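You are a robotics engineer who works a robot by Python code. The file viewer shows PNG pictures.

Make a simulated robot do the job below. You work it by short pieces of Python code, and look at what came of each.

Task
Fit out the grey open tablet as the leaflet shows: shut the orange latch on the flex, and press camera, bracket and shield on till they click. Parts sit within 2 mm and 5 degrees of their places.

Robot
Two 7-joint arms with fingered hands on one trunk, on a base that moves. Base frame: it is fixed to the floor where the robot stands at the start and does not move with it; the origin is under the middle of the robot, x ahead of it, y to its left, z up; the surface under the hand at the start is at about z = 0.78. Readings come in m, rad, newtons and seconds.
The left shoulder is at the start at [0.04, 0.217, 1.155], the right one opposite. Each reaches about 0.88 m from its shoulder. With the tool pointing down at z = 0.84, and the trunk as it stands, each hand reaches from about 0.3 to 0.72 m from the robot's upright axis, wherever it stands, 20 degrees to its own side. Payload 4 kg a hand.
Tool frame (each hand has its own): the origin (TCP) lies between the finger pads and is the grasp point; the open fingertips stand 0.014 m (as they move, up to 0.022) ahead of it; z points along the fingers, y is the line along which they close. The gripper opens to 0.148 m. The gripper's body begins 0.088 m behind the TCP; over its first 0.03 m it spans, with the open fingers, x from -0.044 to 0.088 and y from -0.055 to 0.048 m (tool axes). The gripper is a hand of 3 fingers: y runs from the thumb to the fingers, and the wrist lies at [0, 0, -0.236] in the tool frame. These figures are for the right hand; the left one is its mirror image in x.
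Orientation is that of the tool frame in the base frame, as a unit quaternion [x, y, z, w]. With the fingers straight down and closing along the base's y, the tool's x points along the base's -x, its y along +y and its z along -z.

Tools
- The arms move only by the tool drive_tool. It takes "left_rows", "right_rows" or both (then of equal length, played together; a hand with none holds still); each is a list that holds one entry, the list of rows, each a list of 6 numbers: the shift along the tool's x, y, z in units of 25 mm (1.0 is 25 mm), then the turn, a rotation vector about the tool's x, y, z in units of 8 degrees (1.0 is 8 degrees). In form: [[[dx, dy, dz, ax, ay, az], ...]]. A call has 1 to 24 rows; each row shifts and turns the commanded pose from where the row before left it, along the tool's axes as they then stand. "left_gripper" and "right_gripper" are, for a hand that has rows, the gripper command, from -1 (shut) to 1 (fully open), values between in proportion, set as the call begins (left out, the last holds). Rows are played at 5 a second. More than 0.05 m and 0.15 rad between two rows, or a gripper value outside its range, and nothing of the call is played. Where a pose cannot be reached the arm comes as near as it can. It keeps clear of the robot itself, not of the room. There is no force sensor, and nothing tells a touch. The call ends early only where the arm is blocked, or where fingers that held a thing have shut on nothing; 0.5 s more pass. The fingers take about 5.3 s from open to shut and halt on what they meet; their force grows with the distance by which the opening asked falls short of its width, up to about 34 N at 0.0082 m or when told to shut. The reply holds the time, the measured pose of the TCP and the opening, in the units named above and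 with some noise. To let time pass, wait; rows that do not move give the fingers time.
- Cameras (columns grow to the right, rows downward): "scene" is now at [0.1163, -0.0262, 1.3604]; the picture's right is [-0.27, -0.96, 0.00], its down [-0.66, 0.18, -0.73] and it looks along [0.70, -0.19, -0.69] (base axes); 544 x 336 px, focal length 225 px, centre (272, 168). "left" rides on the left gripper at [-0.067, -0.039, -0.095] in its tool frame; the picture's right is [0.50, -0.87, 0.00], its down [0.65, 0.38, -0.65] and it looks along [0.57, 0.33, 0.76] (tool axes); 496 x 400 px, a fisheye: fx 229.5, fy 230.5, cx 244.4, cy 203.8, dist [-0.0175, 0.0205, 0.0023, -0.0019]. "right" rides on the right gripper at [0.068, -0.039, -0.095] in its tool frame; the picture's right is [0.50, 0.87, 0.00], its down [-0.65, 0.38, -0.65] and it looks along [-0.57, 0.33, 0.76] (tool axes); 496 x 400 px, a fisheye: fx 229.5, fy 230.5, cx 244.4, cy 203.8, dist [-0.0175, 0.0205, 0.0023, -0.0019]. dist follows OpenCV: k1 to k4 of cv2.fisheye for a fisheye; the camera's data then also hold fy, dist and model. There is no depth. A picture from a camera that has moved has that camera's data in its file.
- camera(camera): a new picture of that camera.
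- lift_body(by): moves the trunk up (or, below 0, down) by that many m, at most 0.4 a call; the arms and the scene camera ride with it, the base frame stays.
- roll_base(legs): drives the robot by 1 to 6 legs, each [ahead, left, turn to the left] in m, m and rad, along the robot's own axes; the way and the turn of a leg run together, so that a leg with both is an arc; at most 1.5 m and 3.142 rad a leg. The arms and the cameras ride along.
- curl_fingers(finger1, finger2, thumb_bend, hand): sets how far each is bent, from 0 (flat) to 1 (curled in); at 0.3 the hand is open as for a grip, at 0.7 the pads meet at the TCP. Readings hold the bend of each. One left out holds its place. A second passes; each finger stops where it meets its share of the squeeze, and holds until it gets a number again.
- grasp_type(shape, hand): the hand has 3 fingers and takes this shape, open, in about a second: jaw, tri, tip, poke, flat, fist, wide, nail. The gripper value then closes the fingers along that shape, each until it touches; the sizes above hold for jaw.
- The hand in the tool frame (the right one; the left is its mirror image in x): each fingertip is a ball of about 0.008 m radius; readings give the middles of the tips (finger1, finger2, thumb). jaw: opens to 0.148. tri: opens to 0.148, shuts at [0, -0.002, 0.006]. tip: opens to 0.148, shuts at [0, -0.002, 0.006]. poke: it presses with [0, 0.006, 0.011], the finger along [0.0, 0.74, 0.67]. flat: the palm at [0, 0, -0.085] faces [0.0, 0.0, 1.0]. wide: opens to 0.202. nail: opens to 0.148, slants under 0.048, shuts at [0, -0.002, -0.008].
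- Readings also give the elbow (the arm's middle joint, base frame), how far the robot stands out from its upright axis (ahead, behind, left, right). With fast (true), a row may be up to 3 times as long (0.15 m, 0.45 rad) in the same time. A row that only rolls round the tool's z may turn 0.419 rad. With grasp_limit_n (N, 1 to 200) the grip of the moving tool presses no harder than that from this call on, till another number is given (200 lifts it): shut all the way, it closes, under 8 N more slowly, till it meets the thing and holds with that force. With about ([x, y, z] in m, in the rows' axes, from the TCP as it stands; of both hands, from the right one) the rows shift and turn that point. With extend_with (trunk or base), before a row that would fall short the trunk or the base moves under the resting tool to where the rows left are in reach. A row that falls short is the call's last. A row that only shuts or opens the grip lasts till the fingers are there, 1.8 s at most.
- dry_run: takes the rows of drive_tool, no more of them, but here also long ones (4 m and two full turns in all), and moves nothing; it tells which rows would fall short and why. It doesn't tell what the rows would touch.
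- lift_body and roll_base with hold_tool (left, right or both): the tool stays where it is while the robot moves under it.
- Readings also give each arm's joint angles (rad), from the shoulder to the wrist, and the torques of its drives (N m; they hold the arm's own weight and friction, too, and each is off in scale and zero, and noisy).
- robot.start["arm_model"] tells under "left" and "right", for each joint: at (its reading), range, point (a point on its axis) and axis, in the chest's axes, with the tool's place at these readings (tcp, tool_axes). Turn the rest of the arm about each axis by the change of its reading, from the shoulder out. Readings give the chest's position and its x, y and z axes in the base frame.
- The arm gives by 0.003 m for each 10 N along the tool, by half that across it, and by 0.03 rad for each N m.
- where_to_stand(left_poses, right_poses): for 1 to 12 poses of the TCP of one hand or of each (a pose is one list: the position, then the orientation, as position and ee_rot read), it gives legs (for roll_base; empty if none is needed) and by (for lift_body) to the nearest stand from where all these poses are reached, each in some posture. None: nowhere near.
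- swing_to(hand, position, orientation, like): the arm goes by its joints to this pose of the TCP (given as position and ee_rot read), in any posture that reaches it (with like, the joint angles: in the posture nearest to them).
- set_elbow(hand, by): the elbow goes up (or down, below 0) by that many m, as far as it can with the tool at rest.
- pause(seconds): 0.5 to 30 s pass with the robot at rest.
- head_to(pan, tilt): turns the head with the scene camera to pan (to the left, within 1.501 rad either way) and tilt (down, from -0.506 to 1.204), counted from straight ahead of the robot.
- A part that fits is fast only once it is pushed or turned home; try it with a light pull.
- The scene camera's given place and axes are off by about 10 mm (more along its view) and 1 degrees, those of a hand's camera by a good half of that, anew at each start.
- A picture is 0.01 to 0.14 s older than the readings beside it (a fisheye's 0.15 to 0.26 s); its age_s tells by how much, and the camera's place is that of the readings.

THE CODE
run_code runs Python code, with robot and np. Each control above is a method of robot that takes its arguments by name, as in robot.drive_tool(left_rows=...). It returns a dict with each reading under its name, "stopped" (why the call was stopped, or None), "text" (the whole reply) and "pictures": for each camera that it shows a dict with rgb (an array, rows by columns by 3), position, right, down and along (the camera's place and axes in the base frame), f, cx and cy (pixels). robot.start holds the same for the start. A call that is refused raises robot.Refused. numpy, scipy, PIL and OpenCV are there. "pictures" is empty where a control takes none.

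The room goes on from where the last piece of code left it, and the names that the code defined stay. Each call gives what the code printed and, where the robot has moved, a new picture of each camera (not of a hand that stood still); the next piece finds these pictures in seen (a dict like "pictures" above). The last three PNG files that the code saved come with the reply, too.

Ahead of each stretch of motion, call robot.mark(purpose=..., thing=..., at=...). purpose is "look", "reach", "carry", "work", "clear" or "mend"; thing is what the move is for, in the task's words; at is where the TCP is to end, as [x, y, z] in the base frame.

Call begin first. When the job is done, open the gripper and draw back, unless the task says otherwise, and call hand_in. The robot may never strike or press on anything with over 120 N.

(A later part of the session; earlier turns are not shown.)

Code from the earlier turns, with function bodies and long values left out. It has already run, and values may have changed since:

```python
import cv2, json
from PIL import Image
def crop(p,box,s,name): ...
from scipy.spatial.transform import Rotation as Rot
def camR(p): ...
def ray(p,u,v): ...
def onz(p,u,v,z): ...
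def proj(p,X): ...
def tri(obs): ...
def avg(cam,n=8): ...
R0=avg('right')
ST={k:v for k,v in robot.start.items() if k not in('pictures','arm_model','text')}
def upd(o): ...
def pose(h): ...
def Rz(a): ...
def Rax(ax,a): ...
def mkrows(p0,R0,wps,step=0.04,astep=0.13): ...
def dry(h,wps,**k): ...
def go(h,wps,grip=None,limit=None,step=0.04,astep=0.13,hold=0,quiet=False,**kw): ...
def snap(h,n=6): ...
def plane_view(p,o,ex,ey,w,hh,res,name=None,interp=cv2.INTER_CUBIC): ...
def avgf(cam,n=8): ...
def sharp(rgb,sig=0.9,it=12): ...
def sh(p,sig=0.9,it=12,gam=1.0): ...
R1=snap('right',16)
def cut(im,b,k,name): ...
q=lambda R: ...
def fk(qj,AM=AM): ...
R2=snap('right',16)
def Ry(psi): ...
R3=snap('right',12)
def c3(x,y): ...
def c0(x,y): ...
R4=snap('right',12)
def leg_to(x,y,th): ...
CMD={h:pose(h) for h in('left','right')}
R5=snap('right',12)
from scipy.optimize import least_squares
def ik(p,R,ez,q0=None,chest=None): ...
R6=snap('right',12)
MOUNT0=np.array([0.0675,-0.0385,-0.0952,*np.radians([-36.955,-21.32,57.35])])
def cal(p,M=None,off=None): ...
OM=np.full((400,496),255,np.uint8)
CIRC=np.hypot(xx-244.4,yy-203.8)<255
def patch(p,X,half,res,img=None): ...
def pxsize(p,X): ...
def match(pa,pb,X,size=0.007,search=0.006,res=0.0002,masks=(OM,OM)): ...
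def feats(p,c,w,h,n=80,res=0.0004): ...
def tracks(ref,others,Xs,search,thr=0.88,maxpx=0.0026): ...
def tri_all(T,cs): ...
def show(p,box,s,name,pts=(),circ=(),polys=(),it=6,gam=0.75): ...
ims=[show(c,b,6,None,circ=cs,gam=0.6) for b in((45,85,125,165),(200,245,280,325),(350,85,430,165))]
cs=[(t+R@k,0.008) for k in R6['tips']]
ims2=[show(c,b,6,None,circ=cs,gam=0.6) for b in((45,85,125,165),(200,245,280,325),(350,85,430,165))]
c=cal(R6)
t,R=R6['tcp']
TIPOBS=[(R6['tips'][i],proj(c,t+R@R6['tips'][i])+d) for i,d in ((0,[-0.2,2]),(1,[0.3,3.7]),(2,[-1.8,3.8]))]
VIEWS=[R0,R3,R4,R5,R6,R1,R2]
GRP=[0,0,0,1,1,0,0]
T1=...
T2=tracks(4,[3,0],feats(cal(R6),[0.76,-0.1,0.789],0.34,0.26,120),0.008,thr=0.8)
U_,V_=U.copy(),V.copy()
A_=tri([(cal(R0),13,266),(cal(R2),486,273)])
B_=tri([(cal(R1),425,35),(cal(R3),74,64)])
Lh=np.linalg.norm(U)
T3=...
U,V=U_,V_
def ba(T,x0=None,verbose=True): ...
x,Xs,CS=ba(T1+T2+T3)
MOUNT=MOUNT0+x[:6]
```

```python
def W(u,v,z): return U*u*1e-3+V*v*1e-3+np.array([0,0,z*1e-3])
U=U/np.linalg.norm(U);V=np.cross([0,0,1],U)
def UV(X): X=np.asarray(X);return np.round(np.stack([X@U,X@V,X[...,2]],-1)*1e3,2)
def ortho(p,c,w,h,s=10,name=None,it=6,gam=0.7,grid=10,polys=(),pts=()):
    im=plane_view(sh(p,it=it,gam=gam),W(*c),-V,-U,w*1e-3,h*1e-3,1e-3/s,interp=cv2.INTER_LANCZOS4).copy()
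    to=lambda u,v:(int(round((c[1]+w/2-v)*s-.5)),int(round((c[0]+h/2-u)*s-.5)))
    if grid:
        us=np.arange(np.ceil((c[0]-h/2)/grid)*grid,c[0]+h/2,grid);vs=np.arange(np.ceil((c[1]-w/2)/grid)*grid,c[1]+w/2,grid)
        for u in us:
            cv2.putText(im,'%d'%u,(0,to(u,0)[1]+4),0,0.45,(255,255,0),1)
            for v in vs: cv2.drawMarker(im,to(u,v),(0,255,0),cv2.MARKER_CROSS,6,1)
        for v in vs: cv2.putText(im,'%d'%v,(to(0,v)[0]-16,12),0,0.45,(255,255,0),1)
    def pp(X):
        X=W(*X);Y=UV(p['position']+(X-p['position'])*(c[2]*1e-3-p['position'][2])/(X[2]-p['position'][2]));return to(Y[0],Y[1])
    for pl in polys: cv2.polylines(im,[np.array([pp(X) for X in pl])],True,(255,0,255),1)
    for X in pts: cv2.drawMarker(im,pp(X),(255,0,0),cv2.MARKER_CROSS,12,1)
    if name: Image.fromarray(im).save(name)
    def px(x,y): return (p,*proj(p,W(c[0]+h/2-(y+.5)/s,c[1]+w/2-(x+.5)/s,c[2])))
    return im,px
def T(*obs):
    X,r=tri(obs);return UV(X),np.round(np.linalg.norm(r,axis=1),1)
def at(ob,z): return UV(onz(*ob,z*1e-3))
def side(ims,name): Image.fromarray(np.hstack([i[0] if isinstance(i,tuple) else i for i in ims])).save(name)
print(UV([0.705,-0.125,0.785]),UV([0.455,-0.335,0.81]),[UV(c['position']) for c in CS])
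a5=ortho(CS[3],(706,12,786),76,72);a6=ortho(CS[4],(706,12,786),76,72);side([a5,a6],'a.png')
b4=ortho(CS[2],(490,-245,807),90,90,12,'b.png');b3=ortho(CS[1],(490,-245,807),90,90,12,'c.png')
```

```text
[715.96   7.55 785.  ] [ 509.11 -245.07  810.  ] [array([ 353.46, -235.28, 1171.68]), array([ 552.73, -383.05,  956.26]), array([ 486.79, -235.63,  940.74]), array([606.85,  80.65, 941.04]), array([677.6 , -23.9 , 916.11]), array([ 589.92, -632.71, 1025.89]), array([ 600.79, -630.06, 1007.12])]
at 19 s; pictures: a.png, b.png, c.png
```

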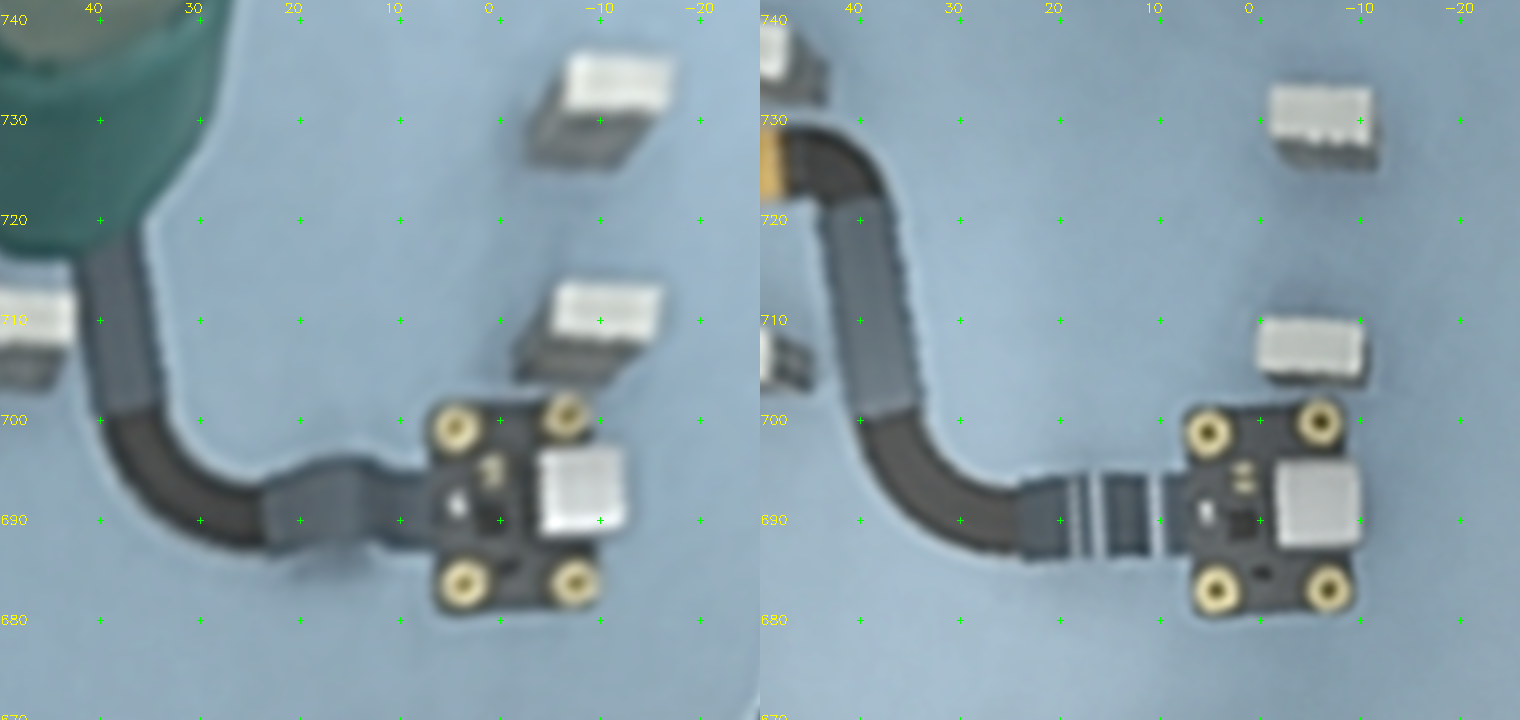

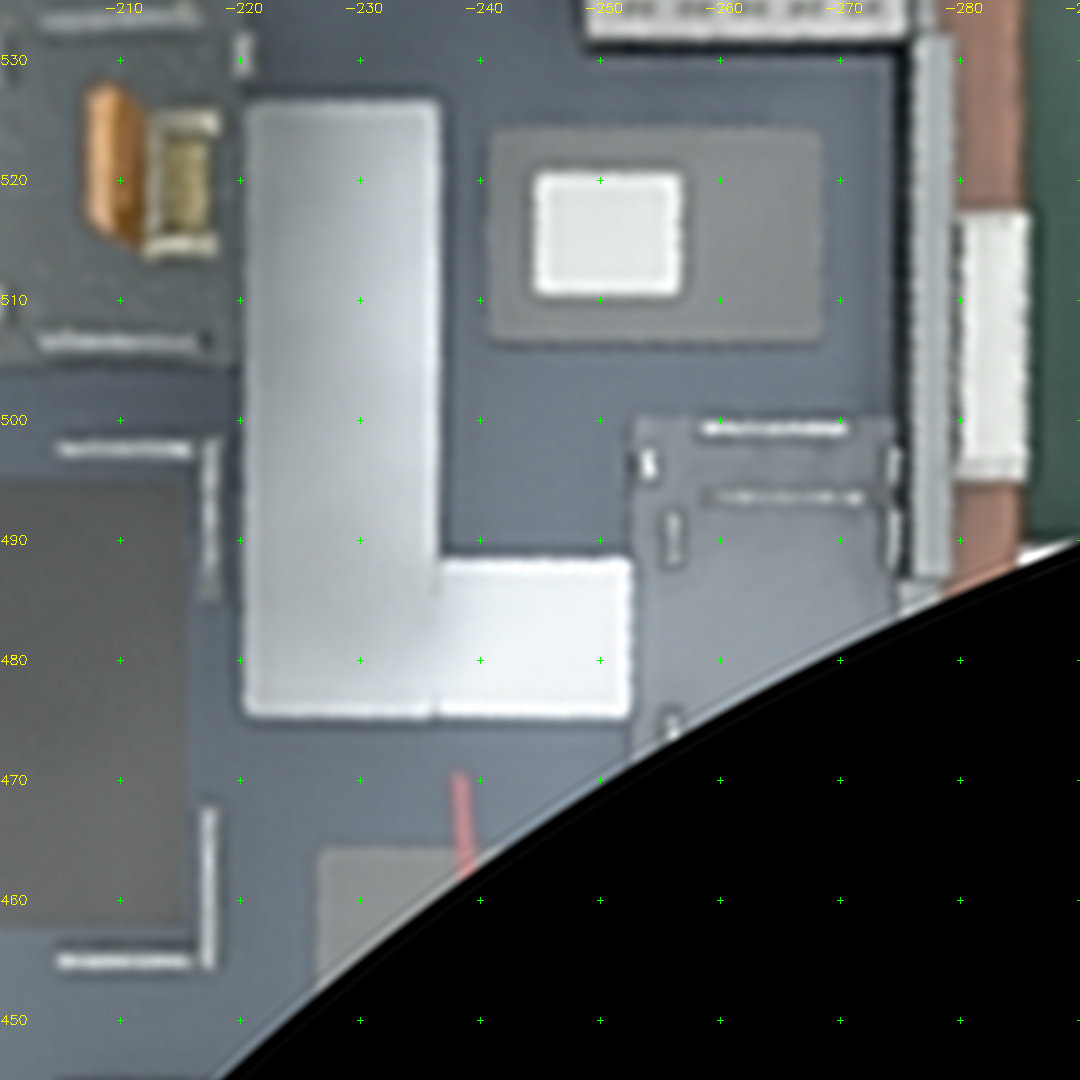

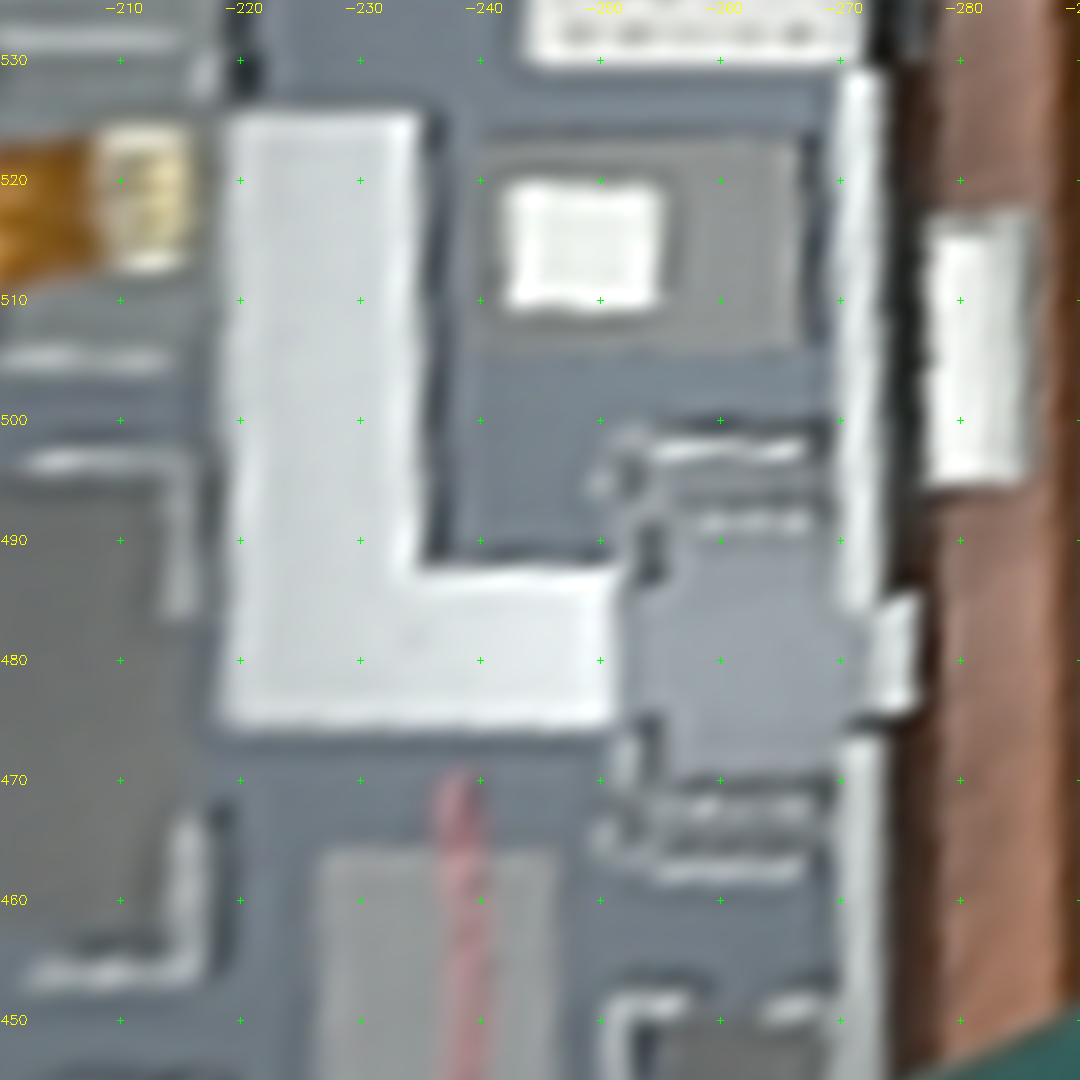

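```python
AZ=np.degrees(np.arctan2(U[1],U[0]));print(AZ)
def Rt(a): return Ry(AZ+a)   # yaw counted from the table's axes
def gv(op): return float(np.clip(op/0.148*2-1,-1,1))
def mv(wps,**k):
    CMD['right']=pose('right'); o=go('right',wps,quiet=True,**k); rep(o); return o
def rep(o=None):
    p,R=pose('right');pc,Rc=CMD['right']
    e=Rot.from_matrix(R@Rc.T).as_rotvec(degrees=True)
    print('t',ST['time_s'],'uvz',UV(p),'err',UV(p-pc),'deg',np.round([e@U,e@V,e[2]],2),'open',ST['right_opening'],'q',ST['right_joint angles'],'tau',ST['right_joint torques'])
    if o:
        for l in o['text'].split('\n'):
            if not l.startswith(('time_s','left_','right_','trunk','robot x','stands','chest','head','right joints')): print('  !',l)
Pg=W(690.5,17,812)
robot.mark(purpose='reach',thing='flex',at=W(690.5,17,792).tolist())
o=mv([(Pg,Rt(92.7))],grip=gv(0.02),astep=0.06,hold=3)
print(o['right_fingertips'],o['right_bend'])
R7=snap('right',12)
c=cal(R7);t,R=R7['tcp']
show(c,(120,100,370,300),6,'a.png',circ=[(t+R@k,0.008) for k in R7['tips']],pts=[t]);
```

```text
-10.658361502204867
t 23.2 uvz [690.56  16.51 809.9 ] err [ 0.06 -0.49 -2.1 ] deg [-0.05 -0.25 -0.32] open 0.0196 q [1.283, 1.108, -1.499, 1.641, -2.22, 1.665, 0.513] tau [13.05, 3.89, 7.54, 1.35, 0.04, 0.08, -0.07]
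[[0.0145, 0.0094, -0.0082], [-0.0152, 0.0089, -0.008], [0.0012, -0.0182, -0.0082]] [0.71, 0.71, 0.58]
at 23 s; pictures: scene, right, a.png
```

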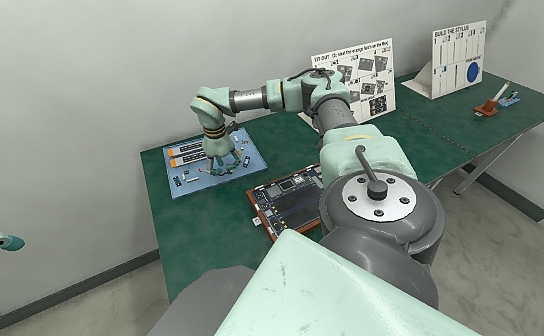

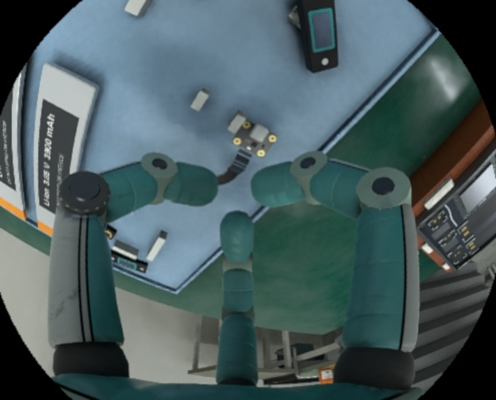

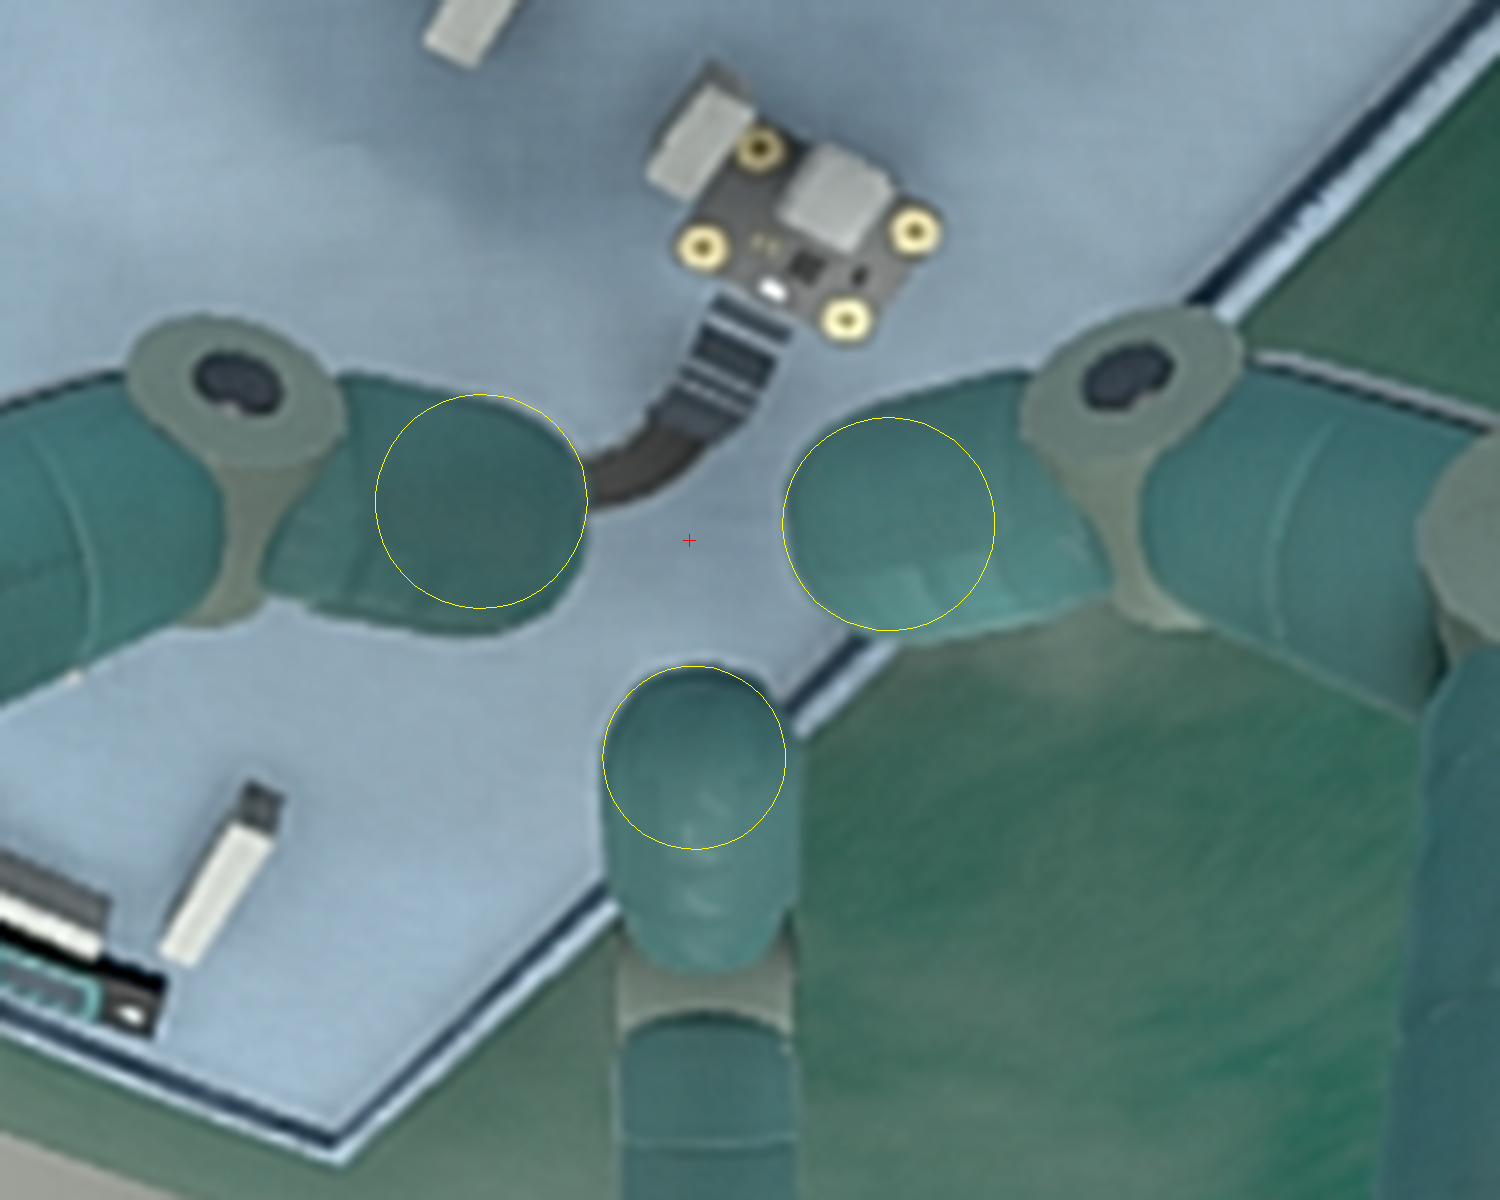

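```python
a6=ortho(CS[4],(706,22,786.4),76,72);a7=ortho(cal(R7),(706,22,786.4),76,72);side([a6,a7],'a.png')
def blob(p,X,r_in=0.8,r_out=1.7):
    # centre of a gold ring near X (u,v,z in mm)
    res=0.05e-3;h=80
    A=patch(p,W(*X),h,res);g=A[...,0]+A[...,1]-A[...,2]*1.2
    yy,xx=np.mgrid[-50:51,-50:51]*0.05;rr=np.hypot(xx,yy);k=(np.exp(-(rr-1.5)**2/0.5)).astype(np.float32);k-=k.mean()
    c=cv2.matchTemplate(g,k,cv2.TM_CCORR);j,i=np.unravel_index(c.argmax(),c.shape)
    return (p,*proj(p,W(X[0]-(j-30)*.05,X[1]-(i-30)*.05,X[2])))
for X in [(698.7,5.1,786.6),(699.8,-6,786.6),(683,4.3,786.6),(683,-6.9,786.6)]:
    b=[blob(p,X) for p in (CS[3],CS[4],cal(R7))]
    print(T(*b[:2]),T(*b[1:]),at(b[2],786.6))
print('seams',T(a5[1](133,412),(CS[4],*proj(CS[4],W(700.6,36.9,786)))),T(a5[1](266,518),(CS[4],*proj(CS[4],W(689.6,24.1,786)))))
print('post foot',T(a5[1](620,170),(CS[4],*proj(CS[4],W(725,-11.9,786)))),'top',T(a5[1](619,82),(CS[4],*proj(CS[4],W(730.8,-6.1,786)))))
```

```text
(array([698.47,   4.89, 787.08]), array([0., 0.])) (array([698.37,   4.59, 785.76]), array([1.1, 1.2])) [698.3   3.6 786.6]
(array([699.64,  -6.09, 787.07]), array([0.2, 0.2])) (array([699.27,  -6.76, 786.51]), array([1.3, 1.4])) [699.   -7.5 786.6]
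(array([682.95,   4.08, 787.14]), array([0.1, 0.1])) (array([682.7 ,   3.93, 785.19]), array([1. , 0.9])) [683.    2.8 786.6]
(array([683.11,  -6.95, 787.02]), array([0.1, 0.1])) (array([682.83,  -7.37, 785.29]), array([1.1, 1.2])) [683.05  -8.4  786.6 ]
seams (array([700.54,  36.74, 786.34]), array([0., 0.])) (array([689.54,  23.73, 787.07]), array([0.1, 0.1]))
post foot (array([724.89, -11.94, 786.16]), array([0.1, 0.1])) top (array([727.47,  -7.24, 793.85]), array([0.2, 0.2]))
at 23 s; pictures: a.png
```

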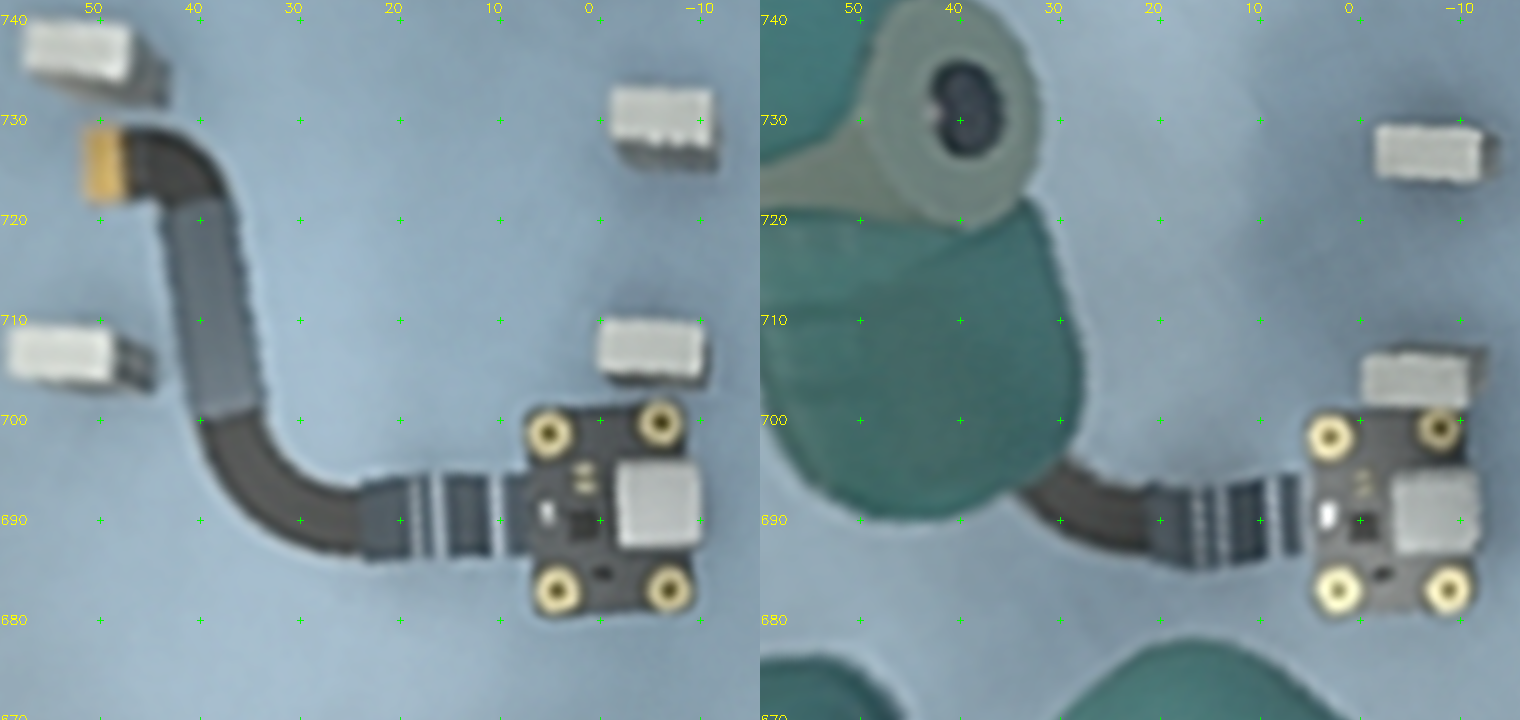

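```python
CM=np.full((400,496),255,np.uint8)
for poly in ([(52,170),(140,148),(175,148),(240,165),(240,212),(150,212),(108,232),(112,390),(45,390)],[(216,190),(260,190),(262,390),(213,390)],[(235,165),(290,148),(325,146),(415,168),(420,390),(338,390),(352,228),(235,212)],[(0,372),(496,372),(496,400),(0,400)]):
    cv2.fillPoly(CM,[np.array(poly,np.int32)],0)
CM[~CIRC]=0
R7['mask']=CM
VIEWS=[R0,R3,R4,R5,R6,R1,R2,R7]; GRP=[0,0,0,1,1,0,0,1]
T4=[]
for X in [(698.7,5.1,786.6),(699.8,-6,786.6),(683,4.3,786.6),(683,-6.9,786.6)]:
    T4.append([W(*X),[(i,np.array(blob(cal(VIEWS[i]),X)[1:])) for i in (3,4,7)]])
T5=tracks(7,[4,3,0,2],feats(cal(R7),[0.72,-0.15,0.790],0.3,0.26,150),0.005,thr=0.88)+tracks(7,[0,2],feats(cal(R7),[0.50,-0.15,0.808],0.12,0.12,30),0.005,thr=0.85)
print(len(T5))
c=cal(R7);t,R=R7['tcp']
TIPOBS=TIPOBS[:3]+[(R7['tips'][i],proj(c,t+R@R7['tips'][i])+d) for i,d in ((0,[0.3,0.7]),(1,[1.3,0.3]),(2,[0,1.8]))]
x,Xs,CS=ba(T1+T2+T3+T4+T5); MOUNT=MOUNT0+x[:6]
print(UV(np.array(Xs[-len(T5)-4:])))
```

```text
9
[-4.455   7.1368  4.6402 -8.053  -0.0854  0.2457] 
sd [0.3923 0.3653 0.4736 2.0497 2.3108 1.7092] 
 [[-0.72  0.02 -0.22 -0.1   0.   -0.83]
 [-0.    0.   -0.   -0.   -0.    0.  ]
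 [-0.3   0.69  0.17  2.39 -0.13 -2.87]
 [-0.44  0.26 -1.02 -1.23  2.06 -1.82]
 [ 0.49 -1.08  0.73 -2.88 -0.61 10.1 ]
 [-0.02  0.22 -0.35  0.36  1.   -1.07]
 [-0.28 -0.46 -0.52 -0.6  -0.67  1.6 ]
 [-0.11  0.23  0.3   1.01 -1.36 -3.43]
 [ 0.32 -0.09 -0.31 -0.4   0.63 -1.41]
 [ 0.33  0.24  1.    1.49 -0.01  1.13]] 
med 0.06775658410049684 tips [ 0.8741  0.8096 -0.4138 -0.6779 -0.4355  0.5848] 154.7727609471474 14
[[698.56   4.27 786.08]
 [699.5   -6.86 786.26]
 [683.03   3.49 786.04]
 [683.09  -7.67 785.85]
 [727.47 -12.47 792.7 ]
 [709.45 101.65 791.93]
 [818.55 124.05 798.1 ]
 [709.18  97.51 787.13]
 [565.13 -67.47 806.2 ]
 [564.94 -44.6  806.29]
 [547.12 -71.17 808.47]
 [510.73 -95.52 807.8 ]
 [513.85 -78.46 809.24]]
at 23 s; pictures: none, as the robot has not moved
```

```python
ALLT=T1+T2+T3+T4+T5
MAP=[]
for k,(tr,X) in enumerate(zip(ALLT,Xs)):
    ref=tr[1][0][0]
    if ref in(5,6): continue
    if max(np.linalg.norm(proj(CS[i],X)-uv) for i,uv in tr[1])<0.35: MAP.append((X,CS[ref]))
print(len(MAP))
def loc(p,mp=None,thr=0.85,search=0.004,verbose=True,maxpx=0.002):
    mp=MAP if mp is None else mp
    c=cal(p);ob=[]
    for X,ref in mp:
        uv=proj(c,X)
        if not(0<uv[0]<495 and 0<uv[1]<399) or pxsize(c,X)>maxpx: continue
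        m=match(ref,c,X,size=0.006,search=search,masks=(ref.get('mask',OM),p.get('mask',CM)))
        if m and m[1]>thr: ob.append((X,m[0]))
    if not ob: print('no features');return c
    Xa=np.array([o[0] for o in ob]);ua=np.array([o[1] for o in ob])
    def mk(e):
        q_=dict(p);q_['tcp']=(p['tcp'][0]+e[:3],Rot.from_rotvec(e[3:]).as_matrix()@p['tcp'][1]);return cal(q_)
    def f(e,s):
        r=(proj(mk(e),Xa)-ua).ravel()/s;r=np.sign(r)*np.sqrt(2*np.log1p(r**2/2))
        return np.r_[r,e/[.0008,.0008,.0008,.002,.002,.004]]
    r=least_squares(f,np.zeros(6),x_scale=0.001,args=(1.0,));r=least_squares(f,r.x,x_scale=0.001,args=(0.2,))
    c=mk(r.x);c['e']=r.x;c['read']=p['tcp'];c['ob']=ob
    if verbose:
        Rc=c['tcp'][1];a=np.degrees(np.arctan2(-Rc[:,0]@V,-Rc[:,0]@U))
        print('loc n',len(ob),'med',np.round(np.median(np.linalg.norm(proj(c,Xa)-ua,axis=1)),2),'corr',UV(r.x[:3]),UV(r.x[3:]),'sd',np.round(np.sqrt(np.diag(np.linalg.inv(r.jac.T@r.jac)))[:3]*1e3,2),'TCP',UV(c['tcp'][0]),'yaw %.2f'%a,'zaxis',UV(Rc[:,2])[:2])
    return c
def look(n=12,mask=None,**k):
    p=snap('right',n);p['mask']=CM if mask is None else mask
    return loc(p,**k)
def tipsW(c): return [c['tcp'][0]+c['tcp'][1]@k for k in c['tips']]
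def mvt(c,wps,**k):
    # move, counting from the visually found pose
    CMD['right']=(c['tcp'][0].copy(),c['tcp'][1].copy()); o=go('right',wps,quiet=True,**k); rep(o); return o
def mvc(wps,**k):
    o=go('right',wps,quiet=True,**k); rep(o); return o
c7=loc(R7)
robot.mark(purpose='reach',thing='flex',at=W(690.5,29.5,786).tolist())
o=mvt(c7,[(W(690.5,29.5,802),Rt(62)),(W(690.5,29.5,792),Rt(62),0.005)],grip=gv(0.015))
c8=look();print(c8['tips'])
show(c8,(150,100,330,260),7,'a.png',circ=[(t,0.008) for t in tipsW(c8)],pts=[c8['tcp'][0],W(690.5,29.5,785.8)]);
```

```text
77
loc n 9 med 0.27 corr [0.71 0.74 1.15] [-1.52 -0.13  3.52] sd [0.08 0.08 0.1 ] TCP [691.27  17.25 811.05] yaw 92.58 zaxis [ 4.51 -2.43]
t 25.1 uvz [688.49  29.65 791.6 ] err [-2.01  0.15 -0.4 ] deg [-0.14  0.18 -0.06] open 0.0145 q [1.19, 1.066, -1.417, 1.613, -2.267, 1.674, 1.051] tau [12.5, 3.83, 7.31, 2.08, -0.03, -0.01, -0.04]
loc n 6 med 0.26 corr [ 1.18 -0.39  2.45] [-0.87 -0.3   3.37] sd [0.12 0.13 0.34] TCP [689.67  29.26 794.05] yaw 62.14 zaxis [-2.91 -3.25]
[[ 0.0138  0.0079 -0.0085]
 [-0.0122  0.0084 -0.0083]
 [ 0.0001 -0.0147 -0.0075]]
at 25 s; pictures: scene, right, a.png
```

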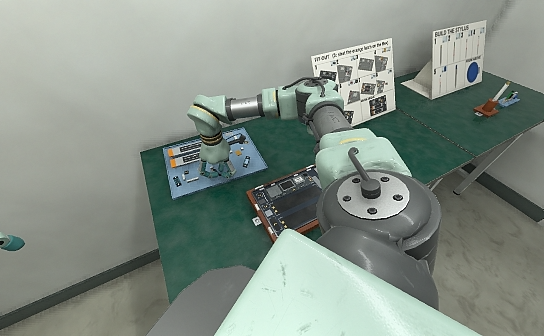

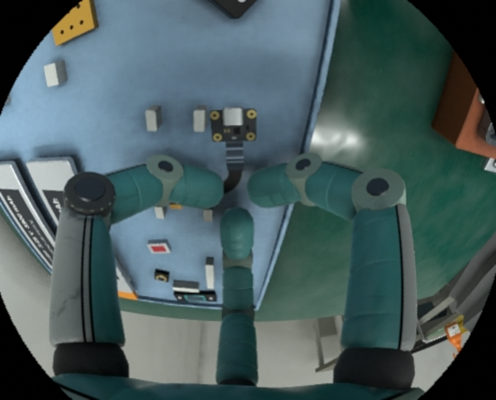

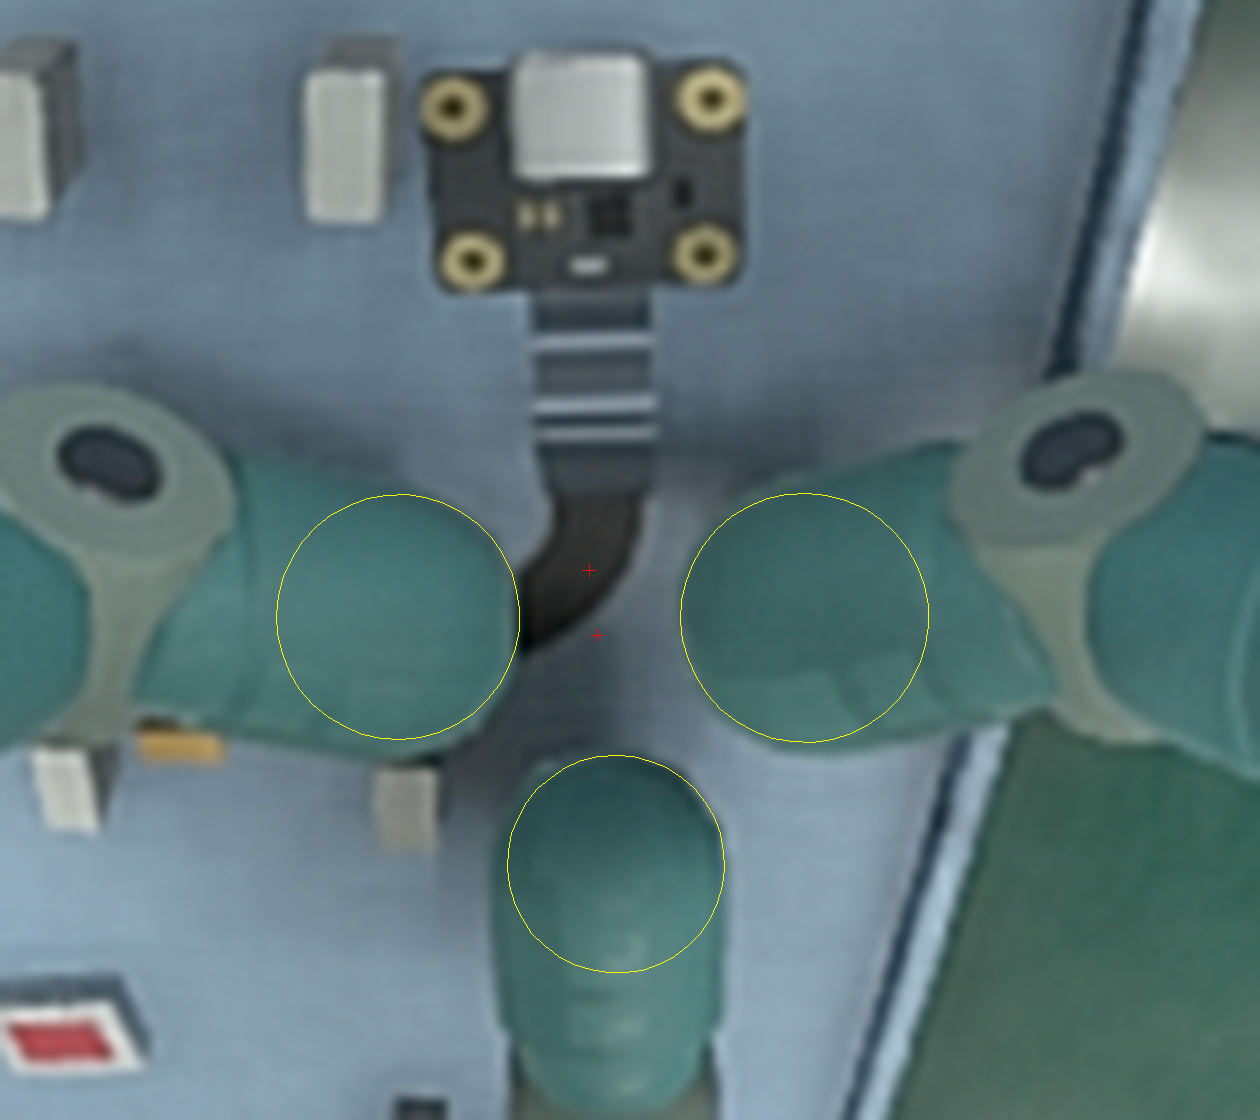

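```python
def campos_tcp():
    p=robot.camera(camera='right')['pictures']['right'];t,R=pose('right');return p['position']-R@MOUNT0[:3]
def force():
    qj=np.array(ST['right_joint angles']);C=np.array(ST['chest axes']).T;p0=fk(qj)[0]
    J=np.stack([C@(fk(qj+np.eye(7)[i]*1e-5)[0]-p0)/1e-5 for i in range(7)],1);return J
print(force()[2])
o=mvt(c8,[(W(690.5,29.5,791),Rt(62),0.002)]);print(o['right_fingertips'],UV(campos_tcp()))
for z in (789,787.5):
    o=mvc([(W(690.5,29.5,z),Rt(62),0.002)]);print(o['right_fingertips'],UV(campos_tcp()))
c9=look()
show(c9,(150,100,330,260),7,'a.png',circ=[(t,0.008) for t in tipsW(c9)],pts=[c9['tcp'][0],W(690.5,29.5,785.8)]);
```

```text
[ 0.4379  0.0696  0.299   0.0471  0.0004 -0.0001 -0.    ]
t 26.0 uvz [689.54  28.42 788.3 ] err [-0.96 -1.08 -2.7 ] deg [ 0.02  0.16 -0.01] open 0.0145 q [1.185, 1.061, -1.417, 1.602, -2.265, 1.667, 1.047] tau [12.55, 3.72, 7.77, 1.74, -0.05, -0.02, 0.03]
[[0.0138, 0.0079, -0.0085], [-0.0122, 0.0084, -0.0083], [0.0001, -0.0147, -0.0075]] [690.1   28.98 788.64]
t 26.5 uvz [690.05  28.42 786.9 ] err [-0.45 -1.08 -2.1 ] deg [ 0.02  0.16 -0.01] open 0.0145 q [1.182, 1.063, -1.417, 1.6, -2.265, 1.662, 1.047] tau [12.75, 4.52, 7.66, 1.94, 0.03, -0.03, -0.04]
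[[0.0138, 0.0079, -0.0085], [-0.0122, 0.0084, -0.0083], [0.0001, -0.0147, -0.0075]] [689.87  29.14 786.64]
t 27.0 uvz [689.94  29.52 786.5 ] err [-0.56  0.02 -1.  ] deg [ 0.02  0.16 -0.01] open 0.0145 q [1.178, 1.059, -1.417, 1.6, -2.267, 1.658, 1.051] tau [12.4, 3.89, 7.55, 1.64, -0.03, -0.04, 0.0]
[[0.0138, 0.0079, -0.0085], [-0.0122, 0.0084, -0.0083], [0.0001, -0.0147, -0.0075]] [688.93  30.9  784.64]
loc n 8 med 0.33 corr [ 0.97 -0.25  0.86] [ 0.15 -0.89  1.07] sd [0.07 0.1  0.2 ] TCP [690.91  29.27 787.36] yaw 62.06 zaxis [-1.91  0.58]
at 27 s; pictures: scene, right, a.png
```

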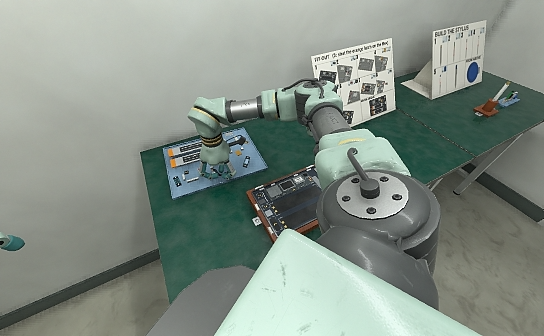

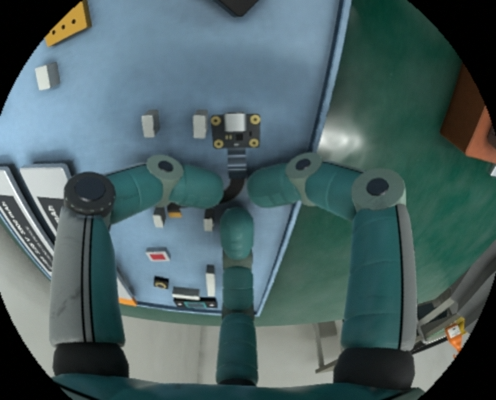

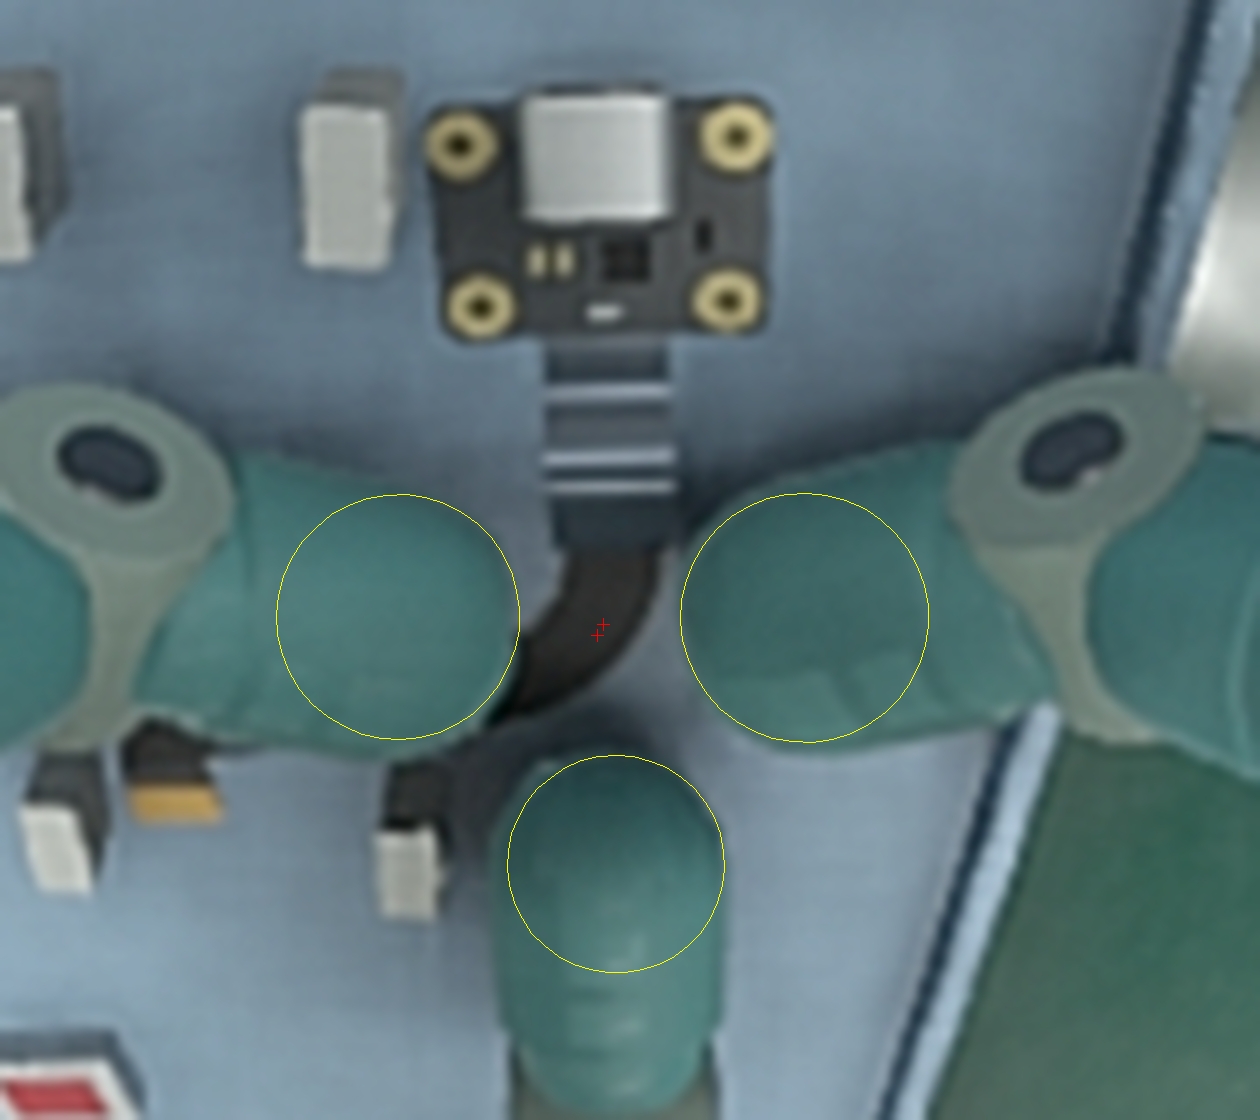

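```python
o=mvc([(W(690.3,29.7,785.3),Rt(62),0.0012)]);print(o['right_fingertips'],UV(campos_tcp()))
c9=look()
show(c9,(150,100,330,260),7,'a.png',circ=[(t,0.008) for t in tipsW(c9)],pts=[c9['tcp'][0],W(690.5,29.5,785.8)]);
```

```text
t 28.0 uvz [690.99  30.43 783.9 ] err [ 0.69  0.73 -1.4 ] deg [ 0.02  0.16 -0.01] open 0.0145 q [1.175, 1.058, -1.415, 1.593, -2.265, 1.653, 1.049] tau [12.05, 4.19, 6.74, 1.72, 0.0, 0.08, -0.08]
[[0.0138, 0.0079, -0.0085], [-0.0122, 0.0084, -0.0083], [0.0001, -0.0147, -0.0075]] [690.44  29.35 782.34]
loc n 6 med 0.22 corr [-0.06 -0.49  0.59] [-0.04 -0.28  2.01] sd [0.09 0.1  0.2 ] TCP [690.94  29.93 784.49] yaw 62.11 zaxis [-2.52  0.38]
at 28 s; pictures: scene, a.png
```

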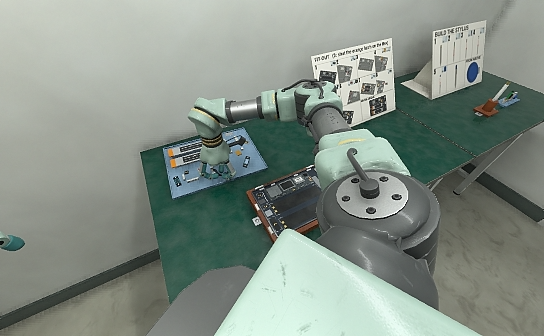

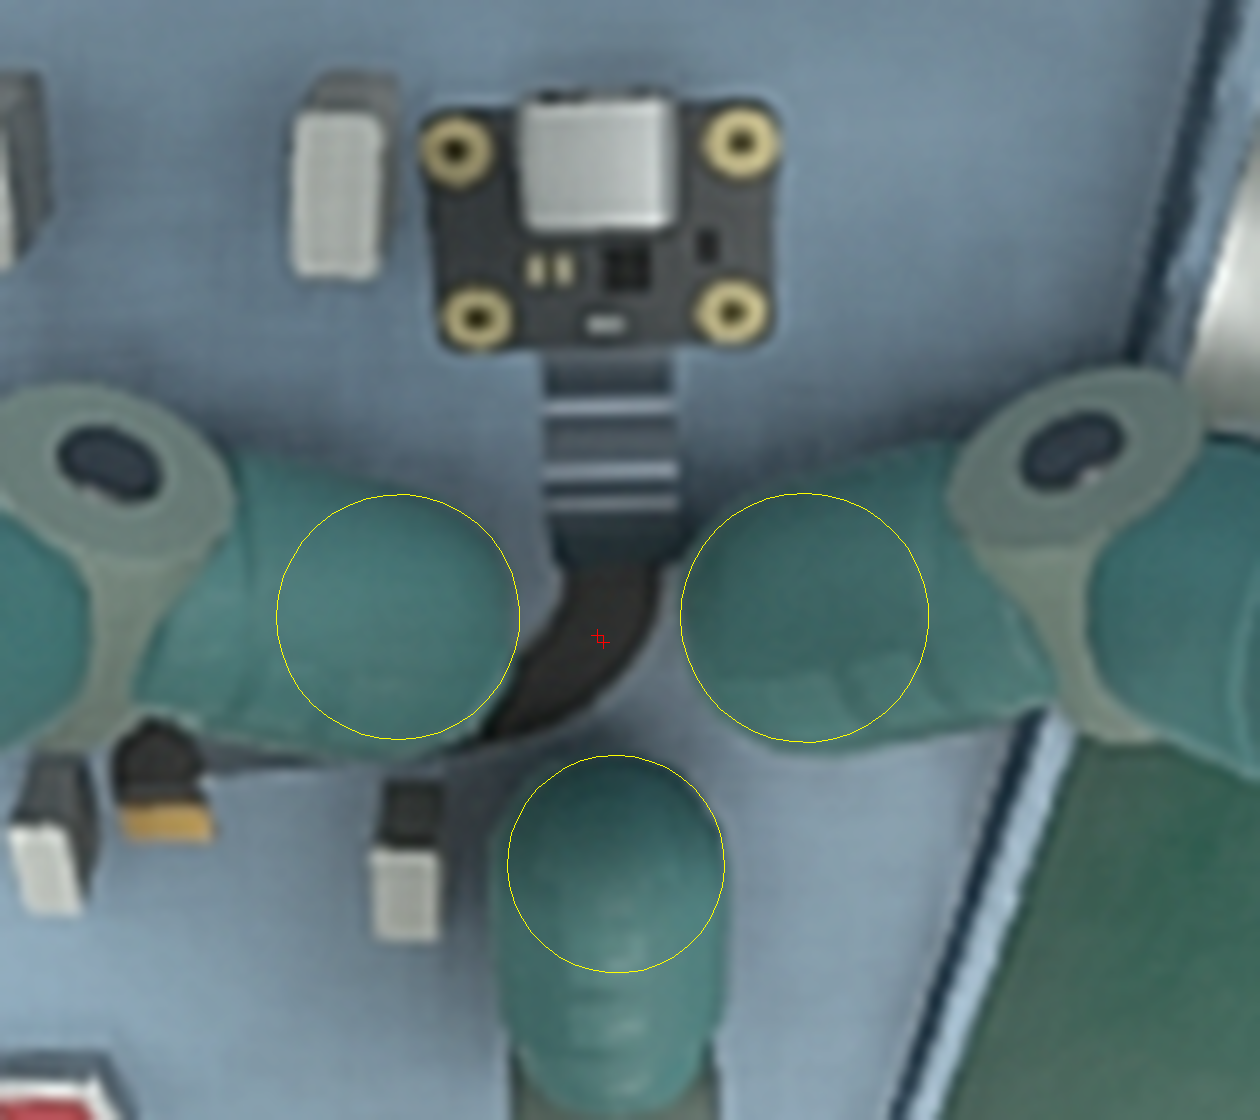

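```python
o=mvc([(W(690.3,29.7,783.8),Rt(62),0.0012)]);print(o['right_fingertips'],UV(campos_tcp()))
c10=look()
```

```text
t 29.0 uvz [691.05  30.13 783.4 ] err [ 0.75  0.43 -0.4 ] deg [ 0.02  0.16 -0.01] open 0.0159 q [1.171, 1.058, -1.415, 1.592, -2.265, 1.651, 1.049] tau [11.23, 4.63, 5.53, 1.63, -0.02, 0.11, -0.03]
[[0.0131, 0.0084, -0.0089], [-0.0138, 0.0072, -0.0098], [0.0003, -0.0147, -0.0089]] [690.49  29.06 781.84]
loc n 6 med 0.15 corr [-0.11 -0.41  0.6 ] [-0.73 -0.05  1.8 ] sd [0.1  0.1  0.21] TCP [690.94  29.72 784.  ] yaw 62.10 zaxis [-2.75 -0.31]
at 29 s; pictures: scene
```

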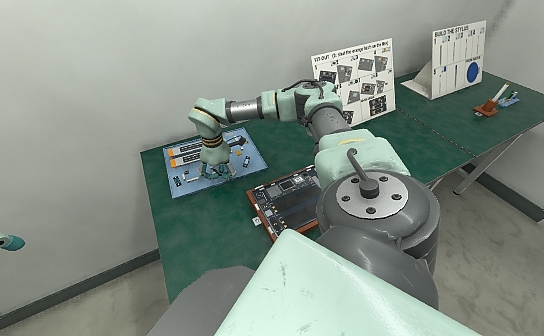

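```python
o=mvc([],grip=-1,limit=5,hold=2);print(o['right_fingertips'],o['right_bend'])
c11=look()
show(c11,(150,100,330,260),7,'a.png',circ=[(t,0.008) for t in tipsW(c11)],pts=[c11['tcp'][0],W(690.5,29.5,785.8)]);
```

```text
t 30.4 uvz [691.36  30.09 783.5 ] err [ 1.06  0.39 -0.3 ] deg [ 0.18  0.14 -0.01] open 0.002 q [1.173, 1.058, -1.415, 1.592, -2.265, 1.651, 1.049] tau [10.18, 4.68, 5.57, 1.91, -0.07, -0.04, 0.01]
[[0.007, 0.0046, -0.008], [-0.0069, 0.004, -0.0074], [0.0001, -0.0091, -0.0089]] [0.74, 0.74, 0.63]
loc n 6 med 0.36 corr [-0.23  0.23  0.78] [ 0.01 -0.08  1.3 ] sd [0.11 0.11 0.24] TCP [691.14  30.31 784.28] yaw 62.07 zaxis [-2.29  3.23]
at 30 s; pictures: scene, right, a.png
```

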